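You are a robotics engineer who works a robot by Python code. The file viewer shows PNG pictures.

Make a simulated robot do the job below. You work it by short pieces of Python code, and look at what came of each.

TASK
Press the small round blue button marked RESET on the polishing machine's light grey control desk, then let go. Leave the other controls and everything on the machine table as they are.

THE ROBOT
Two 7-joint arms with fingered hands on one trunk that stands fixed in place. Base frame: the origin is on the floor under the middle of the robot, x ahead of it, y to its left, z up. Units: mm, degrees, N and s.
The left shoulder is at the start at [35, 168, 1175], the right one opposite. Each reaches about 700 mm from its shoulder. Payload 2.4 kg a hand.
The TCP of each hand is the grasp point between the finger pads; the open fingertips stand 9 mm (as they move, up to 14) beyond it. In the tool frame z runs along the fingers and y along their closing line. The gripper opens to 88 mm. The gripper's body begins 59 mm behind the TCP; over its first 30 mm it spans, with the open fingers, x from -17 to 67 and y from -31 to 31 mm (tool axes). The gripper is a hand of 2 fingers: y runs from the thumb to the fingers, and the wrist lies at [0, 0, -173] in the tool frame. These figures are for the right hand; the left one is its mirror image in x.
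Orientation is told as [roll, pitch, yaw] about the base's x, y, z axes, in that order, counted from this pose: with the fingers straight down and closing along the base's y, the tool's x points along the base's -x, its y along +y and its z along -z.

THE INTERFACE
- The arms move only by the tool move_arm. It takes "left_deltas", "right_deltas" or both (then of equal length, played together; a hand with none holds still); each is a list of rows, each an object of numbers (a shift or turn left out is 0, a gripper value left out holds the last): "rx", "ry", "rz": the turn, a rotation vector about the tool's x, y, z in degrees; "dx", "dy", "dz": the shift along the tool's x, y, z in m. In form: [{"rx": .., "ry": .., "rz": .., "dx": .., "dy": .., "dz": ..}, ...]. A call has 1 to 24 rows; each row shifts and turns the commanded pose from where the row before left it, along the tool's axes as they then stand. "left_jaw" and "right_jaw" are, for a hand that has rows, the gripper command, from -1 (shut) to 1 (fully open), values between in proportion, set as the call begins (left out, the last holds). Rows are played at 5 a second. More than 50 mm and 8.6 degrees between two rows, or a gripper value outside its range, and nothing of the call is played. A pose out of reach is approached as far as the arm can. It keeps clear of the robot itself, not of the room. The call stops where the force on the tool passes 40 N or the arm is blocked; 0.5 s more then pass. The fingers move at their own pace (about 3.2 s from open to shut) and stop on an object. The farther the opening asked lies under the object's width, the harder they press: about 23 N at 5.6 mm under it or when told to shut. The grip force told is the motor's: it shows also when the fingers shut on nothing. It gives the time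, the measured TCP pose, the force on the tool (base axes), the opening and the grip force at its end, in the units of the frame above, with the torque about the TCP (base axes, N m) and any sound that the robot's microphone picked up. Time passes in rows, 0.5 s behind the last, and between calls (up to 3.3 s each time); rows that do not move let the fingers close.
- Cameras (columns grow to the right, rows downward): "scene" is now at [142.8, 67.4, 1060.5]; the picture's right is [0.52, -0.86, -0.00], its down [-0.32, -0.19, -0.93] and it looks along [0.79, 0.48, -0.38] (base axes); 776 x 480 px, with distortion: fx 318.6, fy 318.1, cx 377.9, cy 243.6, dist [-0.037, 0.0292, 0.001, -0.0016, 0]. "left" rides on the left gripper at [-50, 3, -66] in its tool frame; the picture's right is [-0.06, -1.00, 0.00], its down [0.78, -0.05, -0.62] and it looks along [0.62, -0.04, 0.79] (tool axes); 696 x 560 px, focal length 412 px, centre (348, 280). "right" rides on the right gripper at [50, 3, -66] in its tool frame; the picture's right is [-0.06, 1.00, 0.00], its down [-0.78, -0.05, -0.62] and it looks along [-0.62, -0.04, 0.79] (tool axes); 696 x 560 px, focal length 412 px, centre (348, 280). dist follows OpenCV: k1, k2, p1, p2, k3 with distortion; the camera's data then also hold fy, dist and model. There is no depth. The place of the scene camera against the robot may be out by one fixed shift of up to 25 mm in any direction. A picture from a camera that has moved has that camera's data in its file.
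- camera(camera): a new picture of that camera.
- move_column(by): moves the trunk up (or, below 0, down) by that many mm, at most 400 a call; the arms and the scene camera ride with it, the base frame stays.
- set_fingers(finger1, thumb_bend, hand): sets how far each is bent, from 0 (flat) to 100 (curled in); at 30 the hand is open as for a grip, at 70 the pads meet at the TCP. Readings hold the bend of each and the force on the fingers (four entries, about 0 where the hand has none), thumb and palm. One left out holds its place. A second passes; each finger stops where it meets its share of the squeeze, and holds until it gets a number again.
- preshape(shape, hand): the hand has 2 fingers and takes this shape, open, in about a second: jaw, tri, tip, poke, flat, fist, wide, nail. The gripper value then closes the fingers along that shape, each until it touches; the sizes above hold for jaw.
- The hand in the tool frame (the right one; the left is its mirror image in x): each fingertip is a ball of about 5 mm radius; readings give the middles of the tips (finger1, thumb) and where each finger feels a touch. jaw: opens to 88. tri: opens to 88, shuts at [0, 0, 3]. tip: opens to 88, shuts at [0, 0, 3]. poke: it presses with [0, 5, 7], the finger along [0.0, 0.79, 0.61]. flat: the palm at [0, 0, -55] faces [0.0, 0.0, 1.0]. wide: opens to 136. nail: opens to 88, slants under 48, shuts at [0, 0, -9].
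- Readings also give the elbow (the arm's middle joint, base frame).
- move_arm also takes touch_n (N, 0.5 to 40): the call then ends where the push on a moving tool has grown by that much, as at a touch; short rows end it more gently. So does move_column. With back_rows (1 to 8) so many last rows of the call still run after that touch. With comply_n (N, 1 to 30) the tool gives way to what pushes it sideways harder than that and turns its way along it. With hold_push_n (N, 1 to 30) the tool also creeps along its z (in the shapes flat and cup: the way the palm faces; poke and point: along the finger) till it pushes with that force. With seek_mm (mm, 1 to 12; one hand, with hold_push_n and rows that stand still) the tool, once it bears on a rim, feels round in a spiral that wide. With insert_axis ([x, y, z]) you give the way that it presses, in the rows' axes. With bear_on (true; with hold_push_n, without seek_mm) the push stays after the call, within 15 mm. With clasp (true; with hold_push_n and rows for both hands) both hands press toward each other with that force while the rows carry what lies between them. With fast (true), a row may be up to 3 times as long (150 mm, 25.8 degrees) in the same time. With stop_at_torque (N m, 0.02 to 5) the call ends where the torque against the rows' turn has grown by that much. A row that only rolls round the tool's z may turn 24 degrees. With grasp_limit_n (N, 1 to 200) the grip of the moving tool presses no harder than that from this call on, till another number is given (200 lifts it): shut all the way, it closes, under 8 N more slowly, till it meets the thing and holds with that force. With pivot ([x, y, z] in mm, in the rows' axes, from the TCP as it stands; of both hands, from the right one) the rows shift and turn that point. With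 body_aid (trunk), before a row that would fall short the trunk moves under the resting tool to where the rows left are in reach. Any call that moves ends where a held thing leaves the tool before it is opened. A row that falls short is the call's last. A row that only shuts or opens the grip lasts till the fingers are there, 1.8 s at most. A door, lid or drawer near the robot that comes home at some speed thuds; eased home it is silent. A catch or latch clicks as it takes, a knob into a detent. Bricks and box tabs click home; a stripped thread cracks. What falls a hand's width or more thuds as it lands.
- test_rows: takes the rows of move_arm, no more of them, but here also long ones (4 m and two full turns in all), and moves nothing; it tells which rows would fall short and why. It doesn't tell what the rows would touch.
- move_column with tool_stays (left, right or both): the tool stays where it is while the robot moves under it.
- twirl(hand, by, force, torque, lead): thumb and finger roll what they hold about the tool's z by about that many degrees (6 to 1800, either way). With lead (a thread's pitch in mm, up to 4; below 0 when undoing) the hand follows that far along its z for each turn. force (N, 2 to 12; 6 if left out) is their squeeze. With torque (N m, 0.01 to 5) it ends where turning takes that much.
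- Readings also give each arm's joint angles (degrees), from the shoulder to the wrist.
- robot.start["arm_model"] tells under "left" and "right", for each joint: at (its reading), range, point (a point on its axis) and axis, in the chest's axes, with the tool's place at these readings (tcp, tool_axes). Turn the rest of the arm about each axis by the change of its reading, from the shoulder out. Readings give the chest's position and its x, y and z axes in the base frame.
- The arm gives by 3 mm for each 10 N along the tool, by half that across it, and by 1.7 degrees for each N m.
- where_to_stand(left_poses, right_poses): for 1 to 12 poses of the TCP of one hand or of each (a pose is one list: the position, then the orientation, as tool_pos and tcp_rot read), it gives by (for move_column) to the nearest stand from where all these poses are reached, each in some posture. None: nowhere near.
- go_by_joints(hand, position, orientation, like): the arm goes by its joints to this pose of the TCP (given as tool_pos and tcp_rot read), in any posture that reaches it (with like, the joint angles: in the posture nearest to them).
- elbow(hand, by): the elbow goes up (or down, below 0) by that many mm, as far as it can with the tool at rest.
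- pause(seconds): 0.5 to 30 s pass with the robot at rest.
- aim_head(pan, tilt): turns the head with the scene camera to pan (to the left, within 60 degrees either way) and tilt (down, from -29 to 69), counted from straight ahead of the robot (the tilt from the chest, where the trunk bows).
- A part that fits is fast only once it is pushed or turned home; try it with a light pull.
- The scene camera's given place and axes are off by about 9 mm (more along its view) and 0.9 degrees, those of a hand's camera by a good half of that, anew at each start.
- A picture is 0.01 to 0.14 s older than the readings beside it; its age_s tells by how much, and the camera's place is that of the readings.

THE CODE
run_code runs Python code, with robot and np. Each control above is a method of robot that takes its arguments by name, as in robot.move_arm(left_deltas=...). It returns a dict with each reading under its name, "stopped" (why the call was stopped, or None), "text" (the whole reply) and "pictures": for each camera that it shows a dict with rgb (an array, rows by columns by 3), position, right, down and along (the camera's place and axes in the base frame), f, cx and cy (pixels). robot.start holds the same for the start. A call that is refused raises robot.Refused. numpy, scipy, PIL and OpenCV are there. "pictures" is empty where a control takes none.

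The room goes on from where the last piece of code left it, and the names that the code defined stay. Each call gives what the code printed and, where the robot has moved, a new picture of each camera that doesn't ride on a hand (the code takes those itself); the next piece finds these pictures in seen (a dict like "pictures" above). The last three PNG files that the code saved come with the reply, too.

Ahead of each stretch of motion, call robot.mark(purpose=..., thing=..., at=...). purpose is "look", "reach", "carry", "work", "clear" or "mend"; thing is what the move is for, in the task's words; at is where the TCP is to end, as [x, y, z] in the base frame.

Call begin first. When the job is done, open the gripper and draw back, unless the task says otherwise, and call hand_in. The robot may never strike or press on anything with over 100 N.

Request:
begin()

```text
The code runs in /workdir/runs/start0.
time_s: 0.0
left_tool_pos: [320.3, 336.6, 1094.0]
left_tcp_rot: [-0.1, 0.1, 0.1]
left_wrist_force: [0.0, -0.4, -0.1]
left_wrist_torque: [0.0, -0.01, 0.0]
left_gripper_width: 87.8
left_gripper_force: 0.1
left_shape: jaw
left_bend: [30.0, 30.0]
left_finger forces: [0.0, 0.0, 0.0, 0.0, 0.0, 0.1]
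left_fingertips: [[-0.6, 49.3, 2.9], [-0.5, -50.2, 3.0]]
left_joint angles: [66.4, 77.8, -38.7, 111.0, 93.7, -115.0, 121.5]
left_elbow: [111.2, 428.8, 1162.9]
right_tool_pos: [357.8, 10.4, 1114.9]
right_tcp_rot: [-0.1, 0.0, 0.0]
right_wrist_force: [-0.7, 0.1, -1.0]
right_wrist_torque: [0.0, 0.02, 0.01]
right_gripper_width: 88.1
right_gripper_force: 0.1
right_shape: jaw
right_bend: [30.0, 30.0]
right_finger forces: [0.1, 0.1, 0.0, 0.0, 0.0, 0.0]
right_fingertips: [[0.5, 49.8, 3.8], [0.2, -48.2, 2.4]]
right_joint angles: [92.6, 14.9, -64.3, 98.5, 92.9, -115.3, -6.0]
right_elbow: [304.0, -213.5, 1184.5]
trunk travel left (down, up): [-404.0, 446.0]
chest position: [19.1, 2.6, 1175.9]
chest axes: [[0.9979, 0.0003, -0.0648], [-0.0004, 1.0, -0.0015], [0.0648, 0.0015, 0.9979]]
head pan, tilt: [31.0, 22.0]
at 0 s; pictures: scene
```

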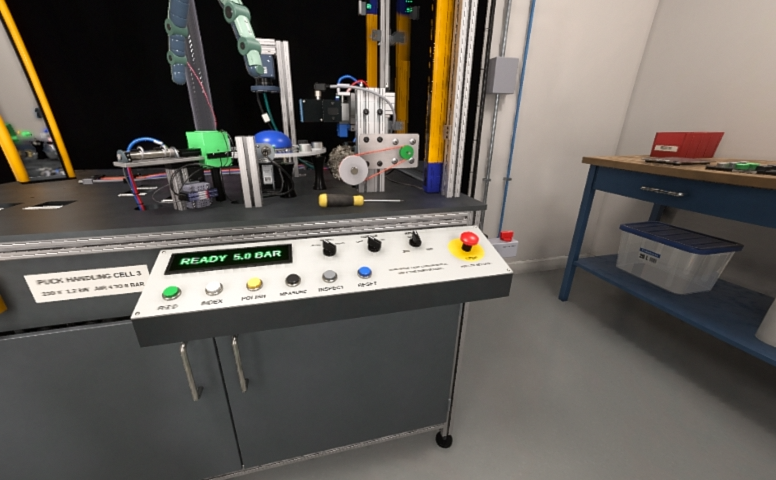

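```python
from PIL import Image
import cv2
print(robot.start.keys())
P={}
for c in ['scene','left','right']:
    r=robot.camera(camera=c)
    p=r['pictures'][c]; P[c]=p
    print(c,{k:v for k,v in p.items() if k!='rgb'})
    Image.fromarray(p['rgb']).save(c+'.png')
im=Image.fromarray(P['scene']['rgb']).crop((280,210,530,330)).resize((1500,720),Image.LANCZOS); im.save('scene_z.png')
print(robot.start['arm_model'])
```

```text
dict_keys(['stopped', 'text', 'time_s', 'left_tool_pos', 'left_tcp_rot', 'left_wrist_force', 'left_wrist_torque', 'left_gripper_width', 'left_gripper_force', 'left_shape', 'left_bend', 'left_finger forces', 'left_fingertips', 'left_joint angles', 'left_elbow', 'right_tool_pos', 'right_tcp_rot', 'right_wrist_force', 'right_wrist_torque', 'right_gripper_width', 'right_gripper_force', 'right_shape', 'right_bend', 'right_finger forces', 'right_fingertips', 'right_joint angles', 'right_elbow', 'trunk travel left (down, up)', 'chest position', 'chest axes', 'head pan, tilt', 'pictures', 'arm_model'])
scene {'position': array([ 142.8,   67.4, 1060.5]), 'right': array([ 5.154e-01, -8.570e-01, -4.000e-04]), 'down': array([-0.3238, -0.1943, -0.926 ]), 'along': array([ 0.7934,  0.4774, -0.3776]), 'f': 318.6, 'cx': 377.9, 'cy': 243.6, 'fy': 318.1, 'dist': array([-0.037 ,  0.0292,  0.001 , -0.0016,  0.    ]), 'model': 'radial', 'age_s': 0.1}
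left {'position': array([ 372.3,  338.3, 1158.1]), 'right': array([ 6.21e-02, -9.98e-01,  9.00e-04]), 'down': array([-0.7829, -0.0481,  0.6202]), 'along': array([-0.619 , -0.0392, -0.7844]), 'f': 412.1, 'cx': 348.0, 'cy': 280.0, 'age_s': 0.112}
right {'position': array([ 308.3,   13. , 1181.3]), 'right': array([ 0.0606,  0.9982, -0.0019]), 'down': array([ 0.7837, -0.0464,  0.6194]), 'along': array([ 0.6182, -0.039 , -0.7851]), 'f': 412.1, 'cx': 348.0, 'cy': 280.0, 'age_s': 0.089}
{'left': {'at': [66.43, 77.82, -38.67, 111.02, 93.71, -115.01, 121.52], 'range': [[-66.0, 170.0], [-23.0, 147.0], [-147.0, 147.0], [2.0, 144.0], [-164.0, 164.0], [-115.0, 115.0], [-172.0, 172.0]], 'point': [[16.1, 102.0, 0.4], [16.1, 166.1, 0.5], [31.8, 245.4, -6.2], [92.4, 426.8, -8.8], [165.3, 412.7, 31.5], [291.4, 332.2, 111.6], [295.1, 332.3, 56.7]], 'axis': [[0.0001, -1.0, -0.0015], [0.3968, -0.0013, 0.9179], [-0.1936, -0.9776, 0.0823], [0.4525, -0.1634, -0.8766], [-0.7431, 0.4743, -0.472], [-0.5211, -0.8527, -0.0363], [-0.0662, -0.002, 0.9978]], 'slides': [False, False, False, False, False, False, False], 'tcp': [302.9, 332.5, -61.1], 'tool_axes': [[-0.9978, -0.0004, -0.0662], [-0.0005, 1.0, 0.002], [0.0662, 0.002, -0.9978]]}, 'right': {'at': [92.6, 14.92, -64.35, 98.55, 92.9, -115.25, -6.01], 'range': [[-66.0, 170.0], [-23.0, 147.0], [-147.0, 147.0], [2.0, 144.0], [-164.0, 164.0], [-115.0, 115.0], [-172.0, 172.0]], 'point': [[16.2, -105.5, 0.1], [16.2, -169.5, 0.0], [94.5, -190.4, 3.7], [282.9, -215.2, 24.8], [315.2, -146.9, 62.4], [326.2, 5.7, 135.9], [329.9, 5.8, 81.1]], 'axis': [[0.0001, -1.0, -0.0015], [0.0485, 0.0015, -0.9988], [0.9652, -0.2574, 0.0465], [-0.155, -0.4196, 0.8944], [0.0649, 0.899, 0.4331], [0.9924, -0.1038, 0.0667], [0.0672, 0.0013, -0.9977]], 'slides': [False, False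, False, False, False, False, False], 'tcp': [337.9, 5.9, -36.8], 'tool_axes': [[-0.9977, -0.0009, -0.0672], [-0.001, 1.0, 0.0012], [0.0672, 0.0013, -0.9977]]}}
at 0 s; pictures: left.png, right.png, scene_z.png
```

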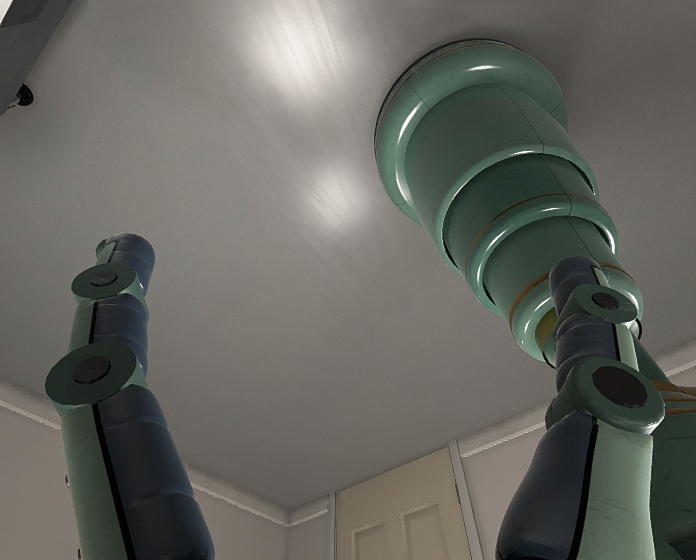

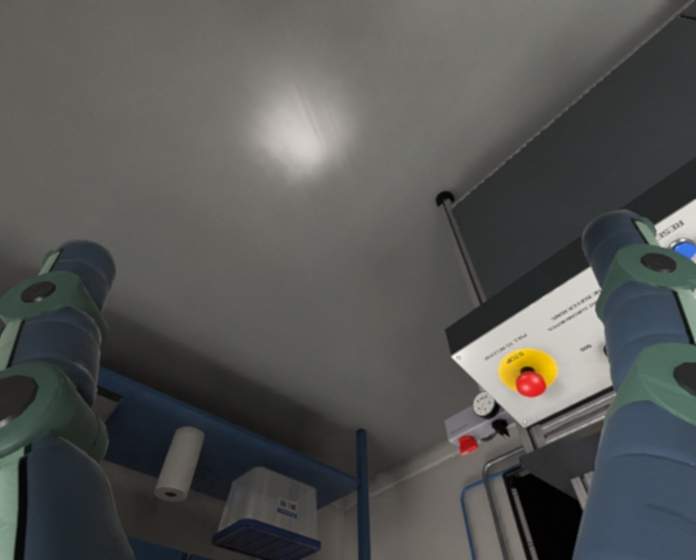

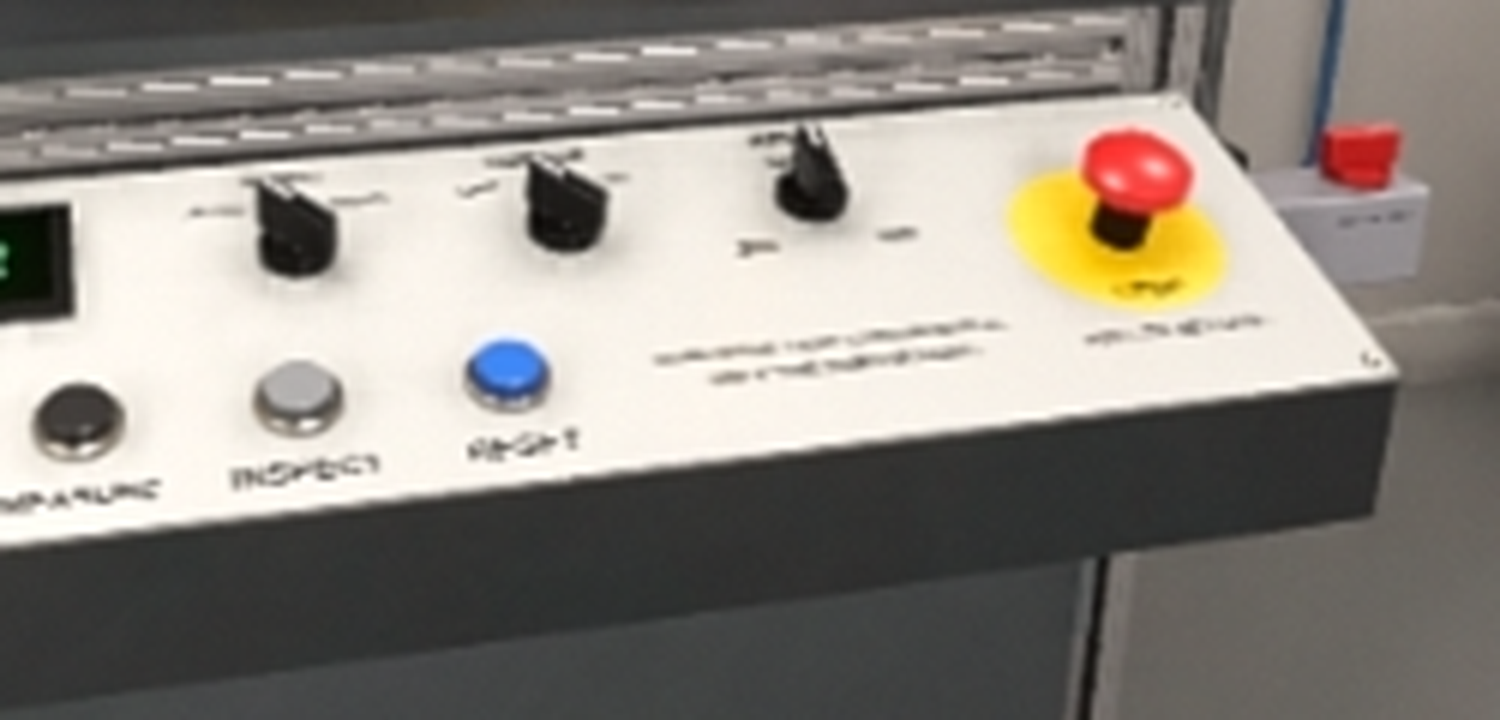

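```python
def ray(p,uv):
    u,v=uv
    if 'dist' in p:
        K=np.array([[p['f'],0,p['cx']],[0,p['fy'],p['cy']],[0,0,1]])
        x,y=cv2.undistortPoints(np.array([[[u,v]]],float),K,np.array(p['dist']))[0,0]
    else:
        x=(u-p['cx'])/p['f'];y=(v-p['cy'])/p['f']
    d=p['along']+x*p['right']+y*p['down']
    return np.array(p['position'],float),d/np.linalg.norm(d)
def tri(rays):
    A=np.zeros((3,3));b=np.zeros(3)
    for o,d in rays:
        M=np.eye(3)-np.outer(d,d);A+=M;b+=M@o
    X=np.linalg.solve(A,b)
    return X,[round(float(np.linalg.norm(np.cross(X-o,d))),1) for o,d in rays]
def proj(p,X):
    d=np.array(X)-p['position'];x=d@p['right']/(d@p['along']);y=d@p['down']/(d@p['along'])
    if 'dist' in p:
        K=np.array([[p['f'],0,p['cx']],[0,p['fy'],p['cy']],[0,0,1]])
        return cv2.projectPoints(np.array([[x,y,1.]]),np.zeros(3),np.zeros(3),K,np.array(p['dist']))[0][0,0]
    return np.array([p['cx']+p['f']*x,p['cy']+p['f']*y])
Image.fromarray(P['right']['rgb']).crop((426,190,696,460)).resize((1080,1080),Image.LANCZOS).save('right_z.png')
s=lambda x,y:(280+x/6-.5,210+y/6-.5)
pts={'blue':(s(508,368),(685,249)),'estop':(s(1137,168),(530.5,383.5)),'FRcorner':(s(1397,378),(451.5,356)),'BRcorner':(s(1183,92),(524,428)),'FRbottom':(s(1374,514),(445,329)),'yellow':(s(1117,238),(528,371)),'foot':((444,440),(444,199))}
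for k,(a,b) in pts.items():
    print(k,*tri([ray(P['scene'],a),ray(P['right'],b)]))
Image.fromarray(P['scene']['rgb']).crop((110,200,530,370)).resize((1680,680),Image.LANCZOS).save('scene_z.png')
```

```text
blue [595.39243594 375.54213169 785.67430731] [6.0, 6.0]
estop [791.43851523 232.94070753 816.89912908] [5.4, 5.4]
FRcorner [800.95085194 136.43056945 753.45638808] [5.8, 5.8]
BRcorner [914.84946713 249.66209216 808.26659348] [7.3, 7.3]
FRbottom [794.46117649 135.35055654 701.60336733] [5.8, 5.8]
yellow [804.92659561 241.97481118 783.6026819 ] [6.8, 6.8]
foot [942.01022221 275.11485029 -25.58006357] [7.4, 7.4]
at 0 s; pictures: right_z.png, scene_z.png
```

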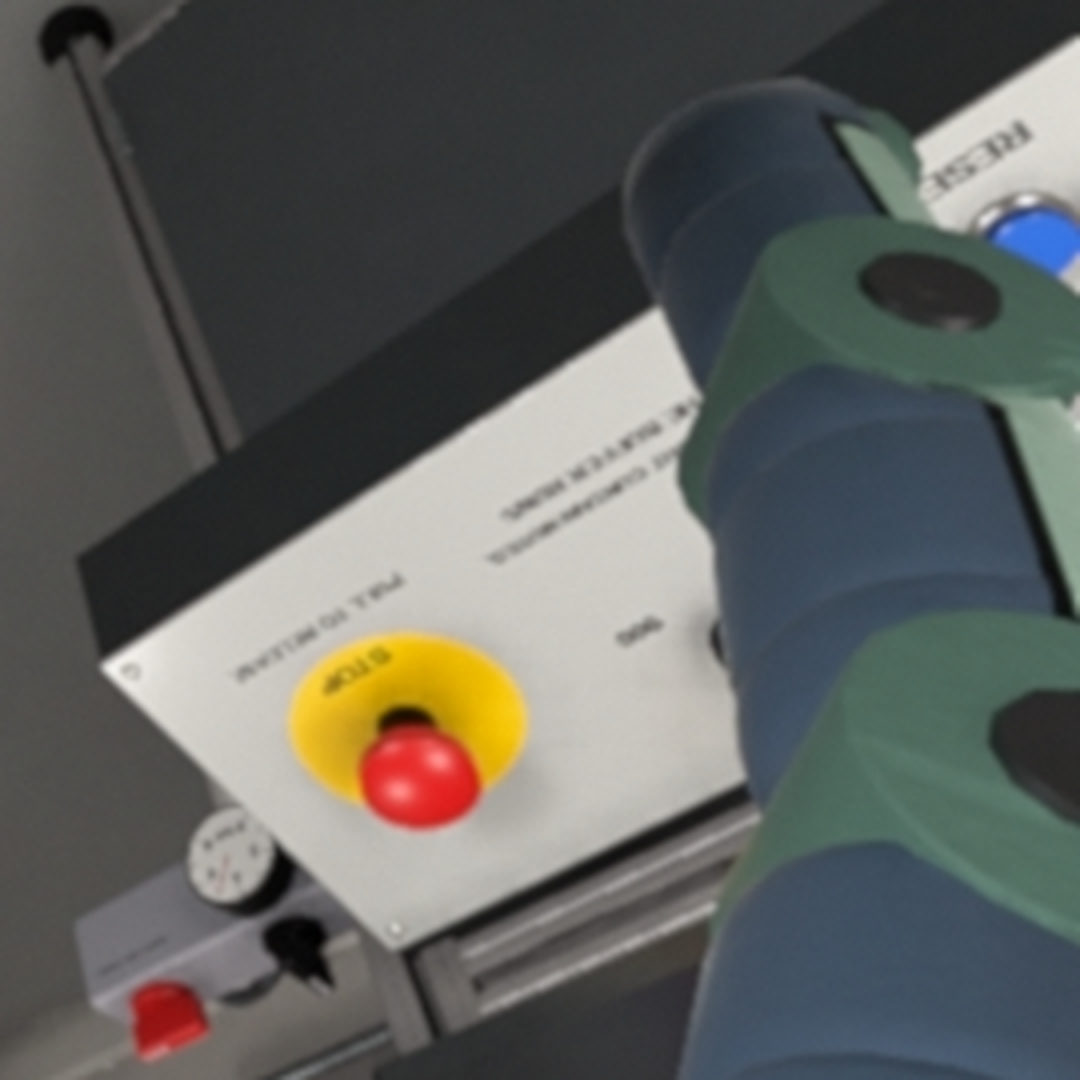

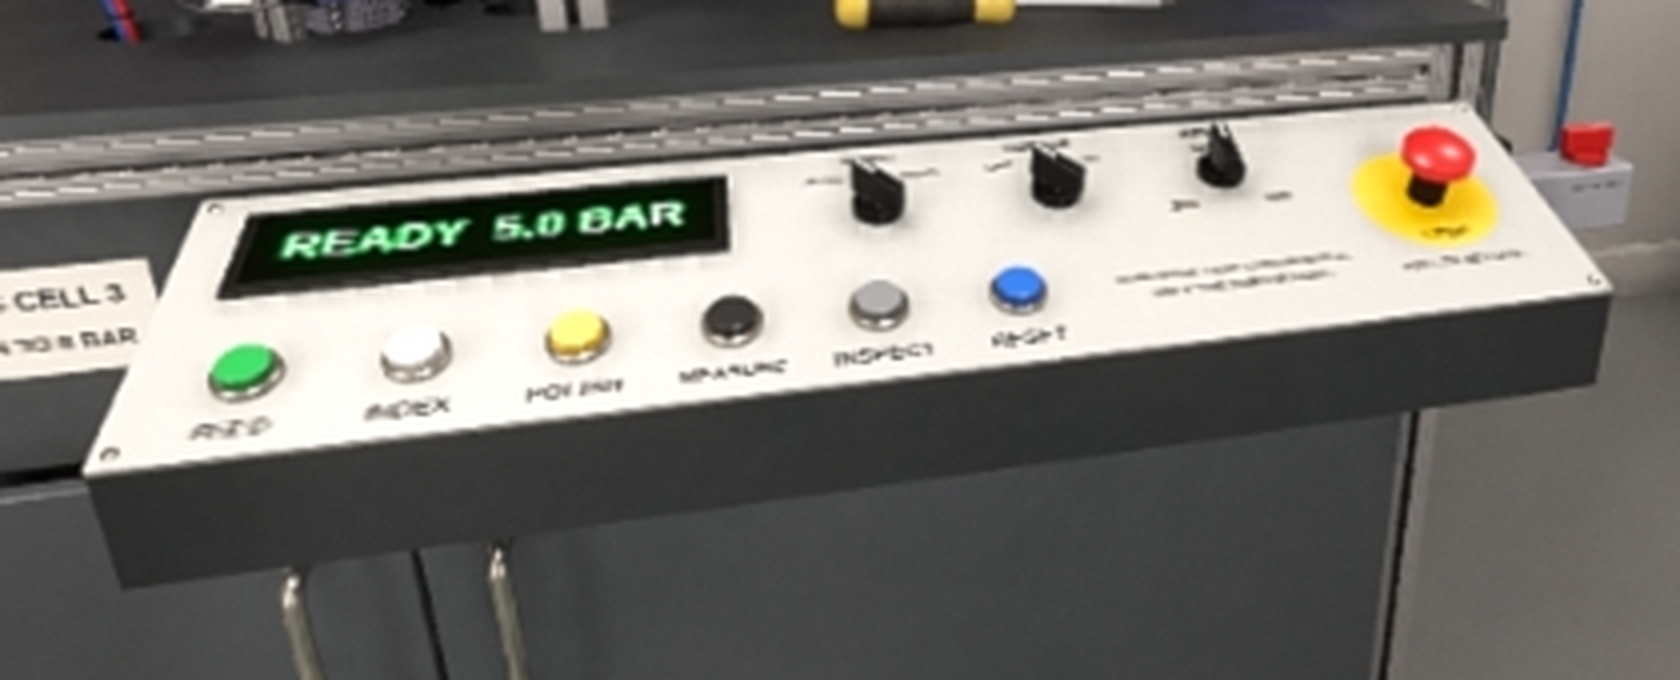

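```python
from scipy.spatial.transform import Rotation as Rot
from scipy.optimize import least_squares
s2=lambda x,y:(110+x/4-.5,200+y/4-.5)
C={'FL':s2(83,472),'FR':s2(1613,291),'BR':s2(1470,101),'BL':s2(205,199)}
D={k:ray(P['scene'],v)[1] for k,v in C.items()}
un=lambda v:np.array(v,float)/np.linalg.norm(v)
nf=un(np.cross(D['FL'],D['FR']));nb=un(np.cross(D['BL'],D['BR']))
nl=un(np.cross(D['FL'],D['BL']));nr=un(np.cross(D['FR'],D['BR']))
e1=un(np.cross(nf,nb));e2=un(np.cross(nl,nr))
print(e1,un(np.cross(nf,[0,0,1])),un(np.cross(nb,[0,0,1])),e2,e1@e2,un(np.cross(e1,e2)))
R0=np.diag([-1.,1,-1])
def R_of(rpy): return Rot.from_euler('xyz',rpy,degrees=True).as_matrix()@R0
def rpy_of(R): return Rot.from_matrix(R@R0.T).as_euler('xyz',degrees=True)
```

```text
[ 0.70680924 -0.70734416 -0.00921621] [-0.69584836  0.71818874  0.        ] [-0.68928378  0.72449146  0.        ] [-0.68009841 -0.66412217 -0.31049621] -0.008075292558471526 [ 0.21351395  0.22573688 -0.95050232]
at 0 s; pictures: none, as the robot has not moved
```

```python
B=np.array([585,368,793.])
back=un([0.715,0.70,0]); n=un([-0.222,-0.218,0.95])
def Rtool(tilt,yaw,az=back):
    ax=np.cross([0,0,-1.],az)
    return Rot.from_rotvec(un(ax)*np.radians(tilt)).as_matrix()@R_of([0,0,yaw])
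def rows_to(p0,Ra,wps):
    rows=[];p=np.array(p0,float);R=Ra.copy()
    for q,Rq in wps:
        d=R.T@(np.array(q)-p)/1000; rv=Rot.from_matrix(R.T@Rq).as_rotvec(degrees=True)
        rows.append(dict(dx=float(d[0]),dy=float(d[1]),dz=float(d[2]),rx=float(rv[0]),ry=float(rv[1]),rz=float(rv[2])))
        p=np.array(q,float);R=Rq
    return rows
def line(p0,Ra,p1,Rb,N,ease=True):
    rv=Rot.from_matrix(Ra.T@Rb).as_rotvec();out=[]
    for i in range(1,N+1):
        t=i/N
        if ease: t=0.5*t+0.5*(3*t*t-2*t**3)
        out.append((np.array(p0)+(np.array(p1)-np.array(p0))*t,Ra@Rot.from_rotvec(rv*t).as_matrix()))
    return out
p0=np.array(robot.start['left_tool_pos']);Ra=R_of(robot.start['left_tcp_rot'])
for tilt in [18,30,40]:
  for yaw in [0,45]:
    R=Rtool(tilt,yaw)
    w=robot.where_to_stand(left_poses=[list(map(float,np.r_[B-10*n,rpy_of(R)])),list(map(float,np.r_[B+100*n,rpy_of(R)]))])
    t=robot.test_rows(left_deltas=rows_to(p0,Ra,line(p0,Ra,B+100*n,R,12)+line(B+100*n,R,B-10*n,R,5,False)))
    print(tilt,yaw,rpy_of(R).round(1),'\n',w['text'],'\n',t['text'])
```

```text
18 0 [ 12.8 -12.8  -1.4] 
 by: -300.0 
 left hand would fall short: row 13, 14, 15, 16, 17 (row 13: the arm is stretched; short by 18.0 mm and 0.0 degrees; the last pose is in reach with the trunk moved by -150.0 mm; with body_aid the robot looks for a place from which the rows are in reach)
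left fingertips at the last pose, as now bent (base frame): [[586.0, 416.0, 791.0], [589.0, 320.0, 769.0]]
18 45 [ -0.2 -18.   45. ] 
 by: -300.0 
 left hand would fall short: row 13, 14, 15, 16, 17 (row 13: the arm is stretched; short by 18.0 mm and 0.0 degrees; the last pose is in reach with the trunk moved by -150.0 mm; with body_aid the robot looks for a place from which the rows are in reach)
left fingertips at the last pose, as now bent (base frame): [[553.0, 404.0, 780.0], [623.0, 334.0, 780.0]]
30 0 [ 22.  -20.9  -4.1] 
 by: -300.0 
 left hand would fall short: row 15, 16, 17 (row 15: the arm is stretched; short by 20.0 mm and 0.0 degrees; the last pose is in reach with the trunk moved by -200.0 mm; with body_aid the robot looks for a place from which the rows are in reach)
left fingertips at the last pose, as now bent (base frame): [[585.0, 415.0, 798.0], [591.0, 322.0, 763.0]]
30 45 [ -0.4 -30.   45.1] 
 by: -300.0 
 left hand would fall short: row 15, 16, 17 (row 15: the arm is stretched; short by 19.0 mm and 0.0 degrees; the last pose is in reach with the trunk moved by -200.0 mm; with body_aid the robot looks for a place from which the rows are in reach)
left fingertips at the last pose, as now bent (base frame): [[554.0, 404.0, 780.0], [623.0, 334.0, 781.0]]
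40 0 [ 30.4 -27.3  -7.6] 
 by: -300.0 
 left hand would fall short: row 16, 17 (row 16: the arm is stretched; short by 21.0 mm and 0.0 degrees; the last pose is in reach with the trunk moved by -150.0 mm; with body_aid the robot looks for a place from which the rows are in reach)
left fingertips at the last pose, as now bent (base frame): [[582.0, 413.0, 803.0], [594.0, 326.0, 758.0]]
40 45 [ -0.5 -40.   45.2] 
 by: -300.0 
 left hand would fall short: row 16, 17 (row 16: the arm is stretched; short by 21.0 mm and 0.0 degrees; the last pose is in reach with the trunk moved by -150.0 mm; with body_aid the robot looks for a place from which the rows are in reach)
left fingertips at the last pose, as now bent (base frame): [[554.0, 404.0, 780.0], [624.0, 334.0, 781.0]]
at 0 s; pictures: scene
```

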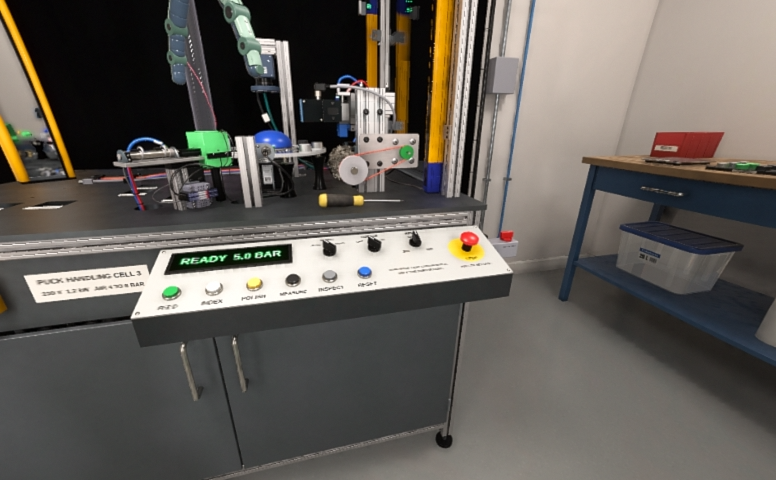

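```python
robot.mark(purpose="reach",thing="blue RESET button",at=[float(x) for x in B])
r=robot.move_column(by=-220); print(r['stopped'])
r=robot.preshape(shape='poke',hand='left'); print(r['text'])
P1={}
for c in ['scene','left','right']:
    p=robot.camera(camera=c)['pictures'][c]; P1[c]=p
    print(c,{k:v for k,v in p.items() if k!='rgb'})
    if c!='scene': Image.fromarray(p['rgb']).save(c+'.png')
```

```text
None
time_s: 4.7
left_tool_pos: [322.1, 335.2, 874.5]
left_tcp_rot: [-0.1, 0.2, 0.1]
left_wrist_force: [0.7, -0.4, -0.3]
left_wrist_torque: [-0.03, 0.03, 0.0]
left_gripper_width: 0.0
left_gripper_force: 0.1
left_shape: poke
left_bend: [78.0, 88.0]
left_finger forces: [0.0, 0.0, 0.0, 0.0, 0.1, 0.0]
left_fingertips: [[0.0, 8.0, -18.9], [-0.5, 1.3, 2.0]]
left_joint angles: [57.7, 84.8, -22.2, 118.4, 98.7, -112.9, 123.2]
left_elbow: [111.4, 437.6, 946.7]
right_tool_pos: [357.1, 8.4, 896.3]
right_tcp_rot: [-0.2, 0.1, 0.0]
right_wrist_force: [0.5, -0.1, -0.1]
right_wrist_torque: [0.04, -0.04, 0.02]
right_gripper_width: 88.1
right_gripper_force: 0.1
right_shape: jaw
right_bend: [30.0, 30.0]
right_finger forces: [0.0, 0.0, 0.0, 0.0, 0.1, 0.1]
right_fingertips: [[0.5, 49.8, 3.8], [0.1, -49.9, 3.7]]
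right_joint angles: [100.3, 15.6, -63.3, 106.9, 97.0, -115.6, 2.5]
right_elbow: [333.6, -216.1, 960.8]
trunk travel left (down, up): [-184.0, 666.0]
chest position: [51.7, 2.6, 955.9]
chest axes: [[0.9796, -0.0003, -0.201], [0.0, 1.0, -0.0015], [0.201, 0.0014, 0.9796]]
head pan, tilt: [31.0, 22.0]
scene {'position': array([150.6,  67.1, 840.8]), 'right': array([ 5.150e-01, -8.572e-01, -7.000e-04]), 'down': array([-0.3244, -0.1942, -0.9258]), 'along': array([ 0.7934,  0.477 , -0.378 ]), 'f': 318.6, 'cx': 377.9, 'cy': 243.6, 'fy': 318.1, 'dist': array([-0.037 ,  0.0292,  0.001 , -0.0016,  0.    ]), 'model': 'radial', 'age_s': 0.1}
left {'position': array([372.1, 339. , 939.2]), 'right': array([ 0.0629, -0.998 ,  0.0022]), 'down': array([-0.7829, -0.048 ,  0.6202]), 'along': array([-0.6189, -0.0407, -0.7844]), 'f': 412.1, 'cx': 348.0, 'cy': 280.0, 'age_s': 0.111}
right {'position': array([308. ,  12.6, 961.5]), 'right': array([ 0.0605,  0.9982, -0.0021]), 'down': array([ 0.7851, -0.0463,  0.6176]), 'along': array([ 0.6163, -0.0391, -0.7865]), 'f': 412.1, 'cx': 348.0, 'cy': 280.0, 'age_s': 0.088}
at 5 s; pictures: scene, left.png, right.png
```

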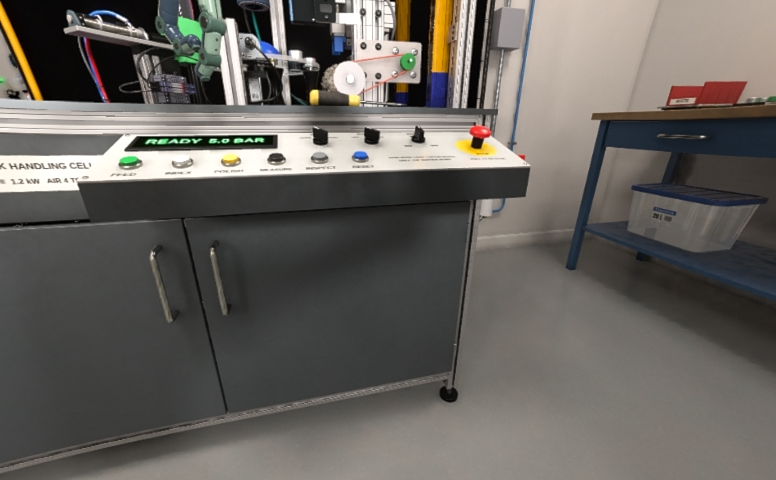

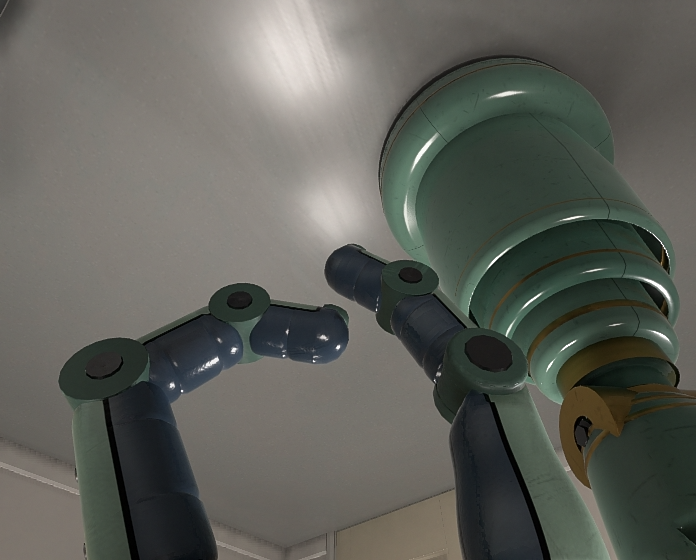

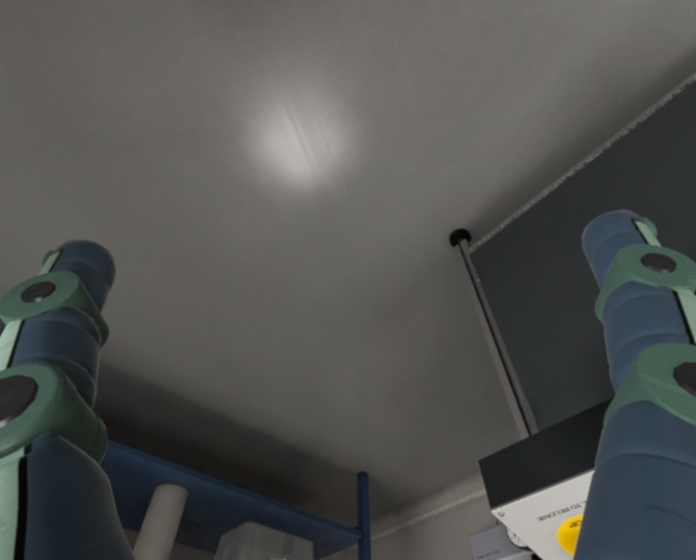

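```python
def blue_c(p,box):
    x0,y0,x1,y1=box
    a=p['rgb'][y0:y1,x0:x1].astype(float)
    w=np.clip(a[...,2]-a[...,0]-40,0,None)
    yy,xx=np.mgrid[y0:y1,x0:x1]
    return (w*xx).sum()/w.sum(),(w*yy).sum()/w.sum()
a=blue_c(P['scene'],(350,260,380,285));b=blue_c(P1['scene'],(345,145,378,168))
print(a,b)
B1,e=tri([ray(P['scene'],a),ray(P1['scene'],b)]);print(B1,e)
print('FR scene',tri([ray(P['scene'],C['FR']),ray(P1['scene'],(530,166))]))
print('FR right',tri([ray(P['right'],(451.5,356)),ray(P1['right'],(492,511))]))
print('foot scene',tri([ray(P['scene'],(444,440)),ray(P1['scene'],(448.5,395))]))
print('foot right',tri([ray(P['right'],(444,199)),ray(P1['right'],(460,238))]))
Image.fromarray(P1['scene']['rgb']).crop((290,110,540,200)).resize((1500,540),Image.LANCZOS).save('scene_z.png')
p0=np.array(r['left_tool_pos']);Ra=R_of(r['left_tcp_rot'])
print('tip px',proj(P1['left'],p0+Ra@np.array([-0.5,1.3,2])),proj(P1['left'],p0+Ra@np.array([0,8,-18.9])))
for nm,uv in dict(k1=(240,325),k2=(112,400),t1=(403,298),t2=(478,385),tt=(351,270),ft=(320,335)).items():
    o,d=ray(P1['left'],uv);o=Ra.T@(o-p0);d=Ra.T@d
    print(nm,(o-d*o[0]/d[0]).round(1))
```

```text
(np.float64(364.32772808586765), np.float64(270.4752534287418)) (np.float64(359.9697459245117), np.float64(154.28418269936847))
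[602.89921072 374.32597921 778.86177534] [0.6, 0.6]
FR scene (array([794.25578112, 130.26594669, 754.86284856]), [0.5, 0.5])
FR right (array([792.80985942, 139.89228928, 763.1016875 ]), [0.4, 0.4])
foot scene (array([917.2814436 , 262.44203345,   4.0511024 ]), [0.2, 0.2])
foot right (array([916.63186991, 272.11371703,  26.31424787]), [1.2, 1.2])
tip px [344.21340704 267.6522566 ] [301.84916462 344.81682793]
k1 [  0.   18.7 -15. ]
k2 [  0.   33.  -30.5]
t1 [ 0.  -9.8 -6. ]
t2 [  0.  -19.2 -25.6]
tt [ 0.  -0.1  2. ]
ft [  0.    5.2 -16.5]
at 5 s; pictures: scene_z.png
```

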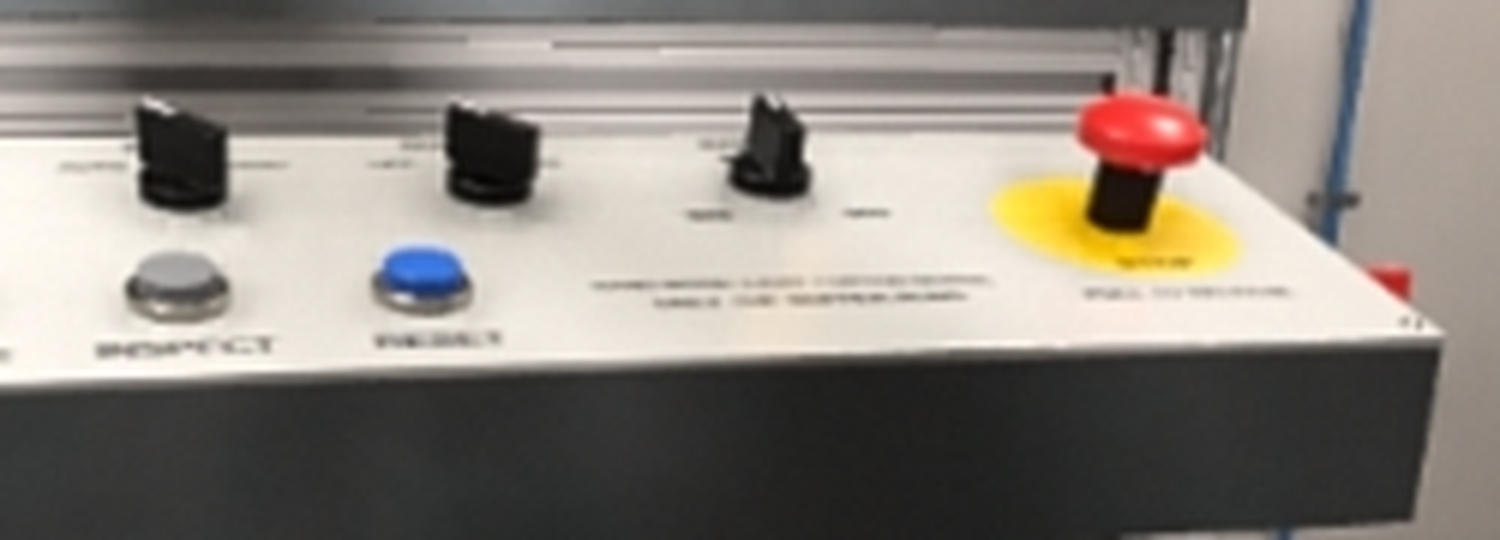

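```python
B=np.array([602,378,785.])
az=np.array([np.cos(np.radians(18)),np.sin(np.radians(18)),0])
Rp=Rtool(28,18,az); print(rpy_of(Rp), Rp.T@-n)
tip=np.array([-0.5,1.3,2.0])
def tcp_for(Bc,h): return Bc+(h+5)*n-Rp@tip
pre=tcp_for(B,75)
wp=line(p0,Ra,pre,Rp,12)
t=robot.test_rows(left_deltas=rows_to(p0,Ra,wp+line(pre,Rp,tcp_for(B+15*back,-20),Rp,5,False)));print(t['text'])
if 'fall short' not in t['text']:
    robot.mark(purpose="reach",thing="blue RESET button",at=[float(x) for x in pre])
    r=robot.move_arm(left_deltas=rows_to(p0,Ra,wp));print(r['text'])
    P2={c:robot.camera(camera=c)['pictures'][c] for c in ['scene','left']}
    Image.fromarray(P2['left']['rgb']).save('left.png')
    Image.fromarray(P2['scene']['rgb']).crop((280,50,450,190)).resize((1020,840),Image.LANCZOS).save('scene_z.png')
```

```text
[ 1.59027734e-15 -2.80000000e+01  1.80000000e+01] [0.20016613 0.13877657 0.9698838 ]
every row is in reach
left fingertips at the last pose, as now bent (base frame): [[603.0, 394.0, 789.0], [614.0, 391.0, 770.0]]
time_s: 8.3
left_tool_pos: [578.0, 357.6, 863.7]
left_tcp_rot: [0.2, -28.1, 18.0]
left_wrist_force: [-0.4, 0.2, -0.5]
left_wrist_torque: [-0.02, -0.03, 0.01]
left_gripper_width: 0.0
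left_gripper_force: 0.1
left_shape: poke
left_bend: [80.0, 34.0]
left_finger forces: [0.1, 0.0, 0.0, 0.1, 0.1, 0.0]
left_fingertips: [[0.0, 8.7, -20.7], [-0.5, 0.1, 3.3]]
left_joint angles: [87.3, 47.3, -46.8, 68.0, 53.2, -90.5, 116.6]
left_elbow: [266.5, 354.0, 919.3]
right_tool_pos: [357.1, 8.4, 896.1]
right_tcp_rot: [-0.2, 0.1, 0.0]
right_wrist_force: [0.1, -0.4, -0.1]
right_wrist_torque: [-0.01, -0.02, 0.0]
right_gripper_width: 88.1
right_gripper_force: 0.1
right_shape: jaw
right_bend: [30.0, 30.0]
right_finger forces: [0.0, 0.0, 0.1, 0.1, 0.0, 0.0]
right_fingertips: [[0.5, 49.8, 3.8], [0.1, -49.9, 3.7]]
right_joint angles: [100.5, 15.5, -63.2, 106.9, 97.2, -115.7, 2.8]
right_elbow: [336.7, -216.9, 961.5]
left joints allow a turn about the tool's z of: [290.0, -60.0]
trunk travel left (down, up): [-184.0, 666.0]
chest position: [54.4, 0.3, 955.0]
chest axes: [[0.9792, -0.0003, -0.2027], [0.0, 1.0, -0.0012], [0.2027, 0.0012, 0.9792]]
head pan, tilt: [31.0, 22.0]
at 8 s; pictures: scene, left.png, scene_z.png
```

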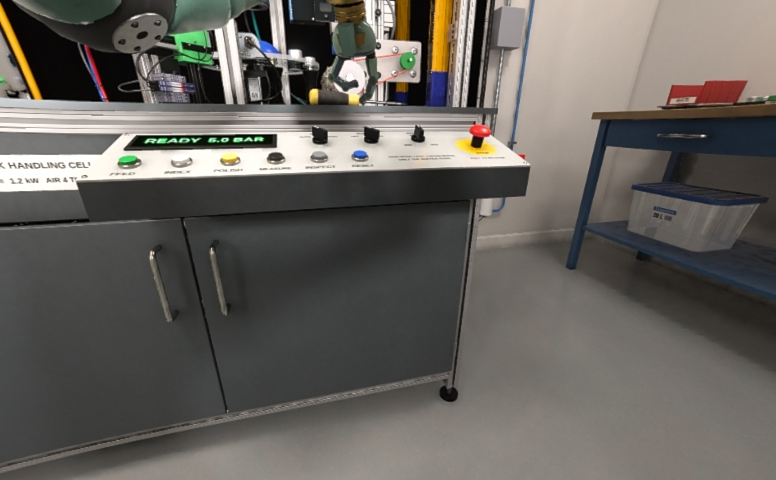

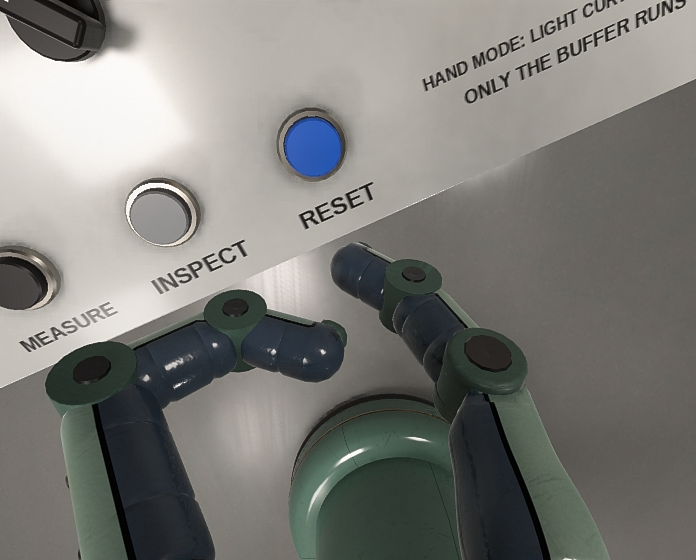

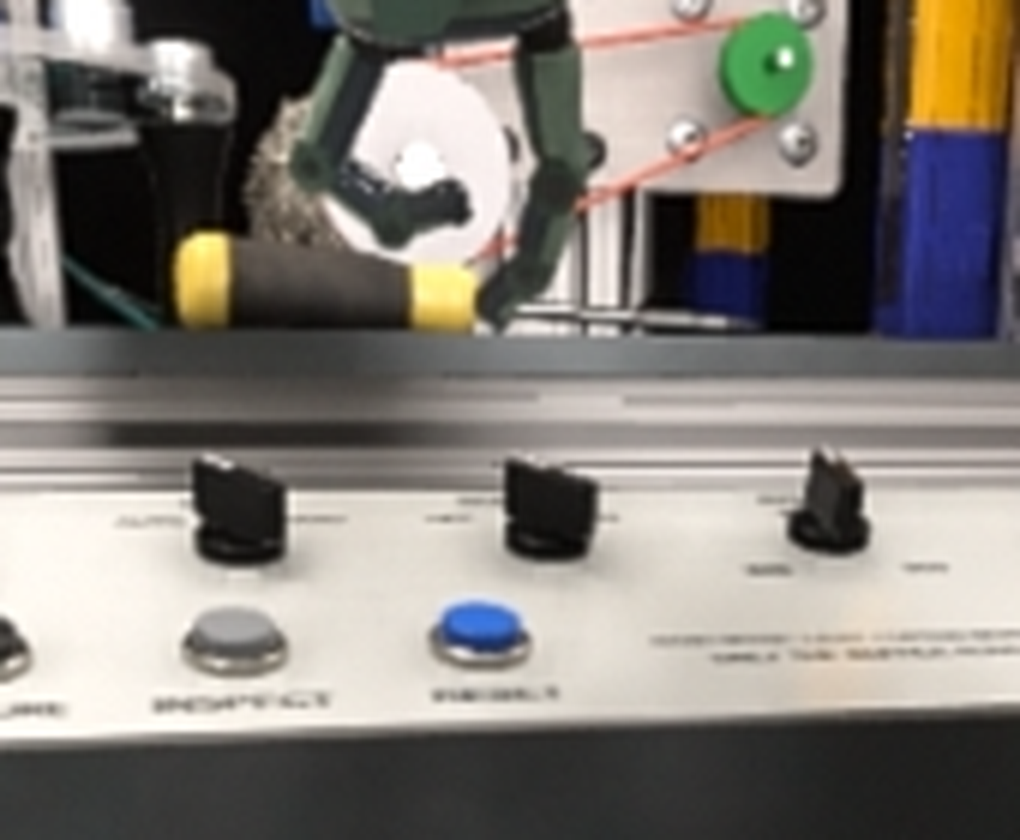

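```python
print(pre)
rr=robot.camera(camera='left');print(rr['text'])
def cap(p):
    a=p['rgb'].astype(int)
    m=((a[...,2]-a[...,0]>60)&(a[...,2]>110)).astype(np.uint8)
    cs,_=cv2.findContours(m,cv2.RETR_EXTERNAL,cv2.CHAIN_APPROX_NONE)
    c=max(cs,key=cv2.contourArea)[:,0,:]
    return c
def circ(p,c,Bc):
    u=un(np.cross(n,back));v=np.cross(n,u)
    X=[]
    for q in c:
        o,d=ray(p,q);X.append(o+d*((Bc-o)@n)/(d@n)-Bc)
    X=np.array(X);xy=np.c_[X@u,X@v]
    f=least_squares(lambda z:np.hypot(*(xy-z[:2]).T)-z[2],[*xy.mean(0),11],loss='cauchy',f_scale=0.2)
    return Bc+f.x[0]*u+f.x[1]*v,f.x[2]
c2=cap(P2['left']);Bc,rad=circ(P2['left'],c2,B);print(Bc,rad)
uv2=proj(P2['left'],Bc);print(uv2)
s3=lambda x,y:(280+x/6-.5,50+y/6-.5)
print(tri([ray(P2['left'],uv2),ray(P2['scene'],s3(481,618))]))
print(tri([ray(P2['left'],uv2),ray(P['right'],(685,251))]))
pc=np.array(r['left_tool_pos']);Rc=R_of(r['left_tcp_rot']);T=pc+Rc@np.array([-0.5,0.3,3])
print('tip',T,proj(P2['scene'],T),s3(497,303),proj(P2['left'],T))
print({k:v for k,v in P2['left'].items() if k!='rgb'}, Rc.T@(P2['left']['position']-pc))
off=proj(P2['scene'],T)-np.array(s3(497,303))
print(tri([ray(P2['left'],uv2),ray(P2['scene'],np.array(s3(481,618))+off)]))
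Image.fromarray(P2['left']['rgb']).crop((250,90,470,320)).resize((880,920),Image.LANCZOS).save('left_z.png')
```

```text
[583.32271943 358.89101687 862.55746906]
taken
[607.38889971 379.18188006 786.53051115] 10.360683688461556
[312.88528243 147.79048123]
(array([608.80412891, 378.86249289, 779.61814397]), [1.2, 1.2])
(array([603.76358951, 382.01170819, 785.95859043]), [4.6, 4.6])
tip [579.66693518 358.46806768 861.29006522] [357.97286909  98.86920311] (362.3333333333333, 100.0) [339.35800973 264.14182225]
{'position': array([590.6, 363.1, 946.5]), 'right': array([ 0.3597, -0.9327,  0.0257]), 'down': array([-0.9201, -0.3501,  0.1759]), 'along': array([-0.1551, -0.0869, -0.984 ]), 'f': 412.1, 'cx': 348.0, 'cy': 280.0, 'age_s': 0.097} [-51.06984238   1.56964952 -66.59022   ]
(array([606.54659915, 381.69559368, 781.4723858 ]), [2.4, 2.4])
at 8 s; pictures: left_z.png
```

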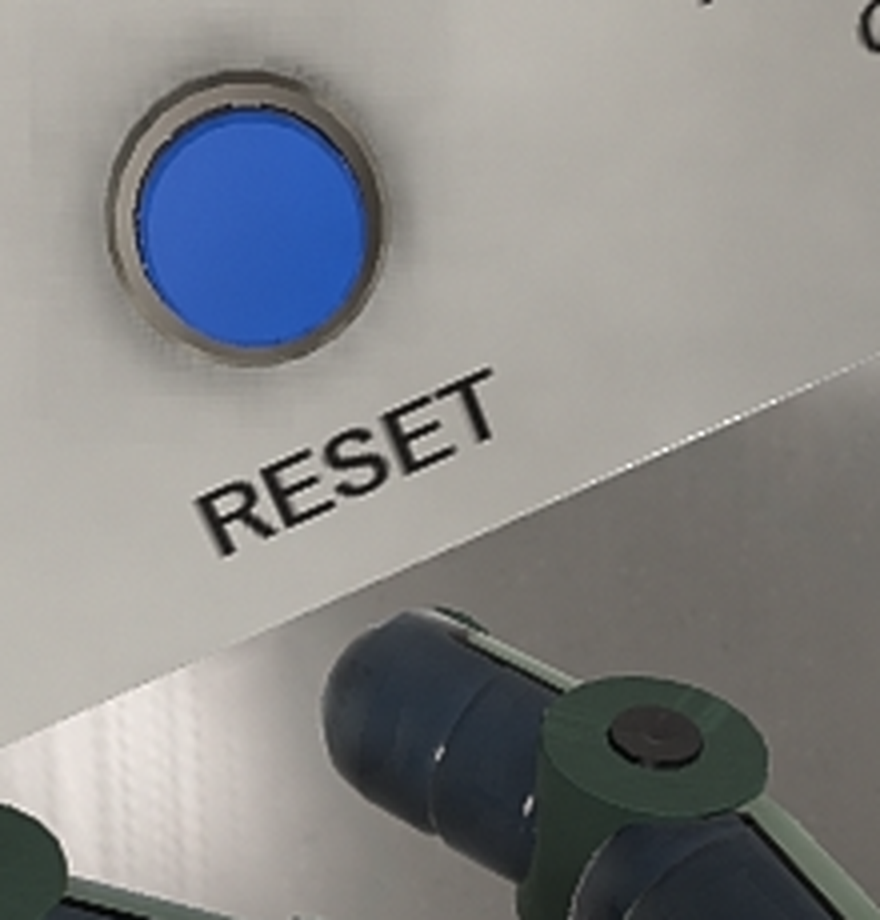

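```python
def tipvec(p): return ray(p,(356,266))[1]*85.3
delta=ray(P2['left'],uv2)[1]*165.5-tipvec(P2['left'])
print(delta,delta@n,delta-(delta@n)*n)
mv=delta+(5+20)*n
robot.mark(purpose="reach",thing="blue RESET button",at=[float(x) for x in pc+mv])
r3=robot.move_arm(left_deltas=rows_to(pc,Rp,line(pc,Rp,pc+mv,Rp,5)));print(pc+mv);print(r3['text'])
P3={c:robot.camera(camera=c)['pictures'][c] for c in ['scene','left']}
Image.fromarray(P3['left']['rgb']).save('left.png')
Image.fromarray(P3['scene']['rgb']).crop((280,50,450,190)).resize((1020,840),Image.LANCZOS).save('scene_z.png')
```

```text
[ 27.15166721  24.41393797 -79.43428537] -86.8425324125365 [7.865951   5.47571215 3.09468039]
[599.59974591 376.56205129 808.0239364 ]
time_s: 9.7
left_tool_pos: [602.0, 376.8, 804.5]
left_tcp_rot: [0.1, -28.0, 18.0]
left_wrist_force: [-0.1, 0.7, 0.3]
left_wrist_torque: [0.02, -0.01, 0.01]
left_gripper_width: 0.0
left_gripper_force: 0.1
left_shape: poke
left_bend: [80.0, 34.0]
left_finger forces: [0.0, 0.0, 0.0, 0.0, 0.1, 0.0]
left_fingertips: [[0.0, 8.7, -20.7], [-0.5, 0.1, 3.3]]
left_joint angles: [83.7, 43.1, -47.2, 55.0, 51.0, -79.6, 110.4]
left_elbow: [277.7, 337.6, 905.7]
right_tool_pos: [357.1, 8.4, 896.2]
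right_tcp_rot: [-0.2, 0.1, 0.0]
right_wrist_force: [0.0, -0.1, 0.5]
right_wrist_torque: [-0.01, 0.0, 0.02]
right_gripper_width: 88.1
right_gripper_force: 0.1
right_shape: jaw
right_bend: [30.0, 30.0]
right_finger forces: [0.0, 0.1, 0.0, 0.0, 0.1, 0.0]
right_fingertips: [[0.5, 49.8, 3.8], [0.1, -49.9, 3.7]]
right_joint angles: [100.5, 15.5, -63.2, 107.0, 97.2, -115.7, 2.8]
right_elbow: [336.7, -216.9, 961.5]
left joints allow a turn about the tool's z of: [280.0, -70.0]
trunk travel left (down, up): [-184.0, 666.0]
chest position: [54.4, 0.3, 955.0]
chest axes: [[0.9792, -0.0002, -0.2028], [0.0, 1.0, -0.0012], [0.2028, 0.0012, 0.9792]]
head pan, tilt: [31.0, 22.0]
at 10 s; pictures: scene, left.png, scene_z.png
```

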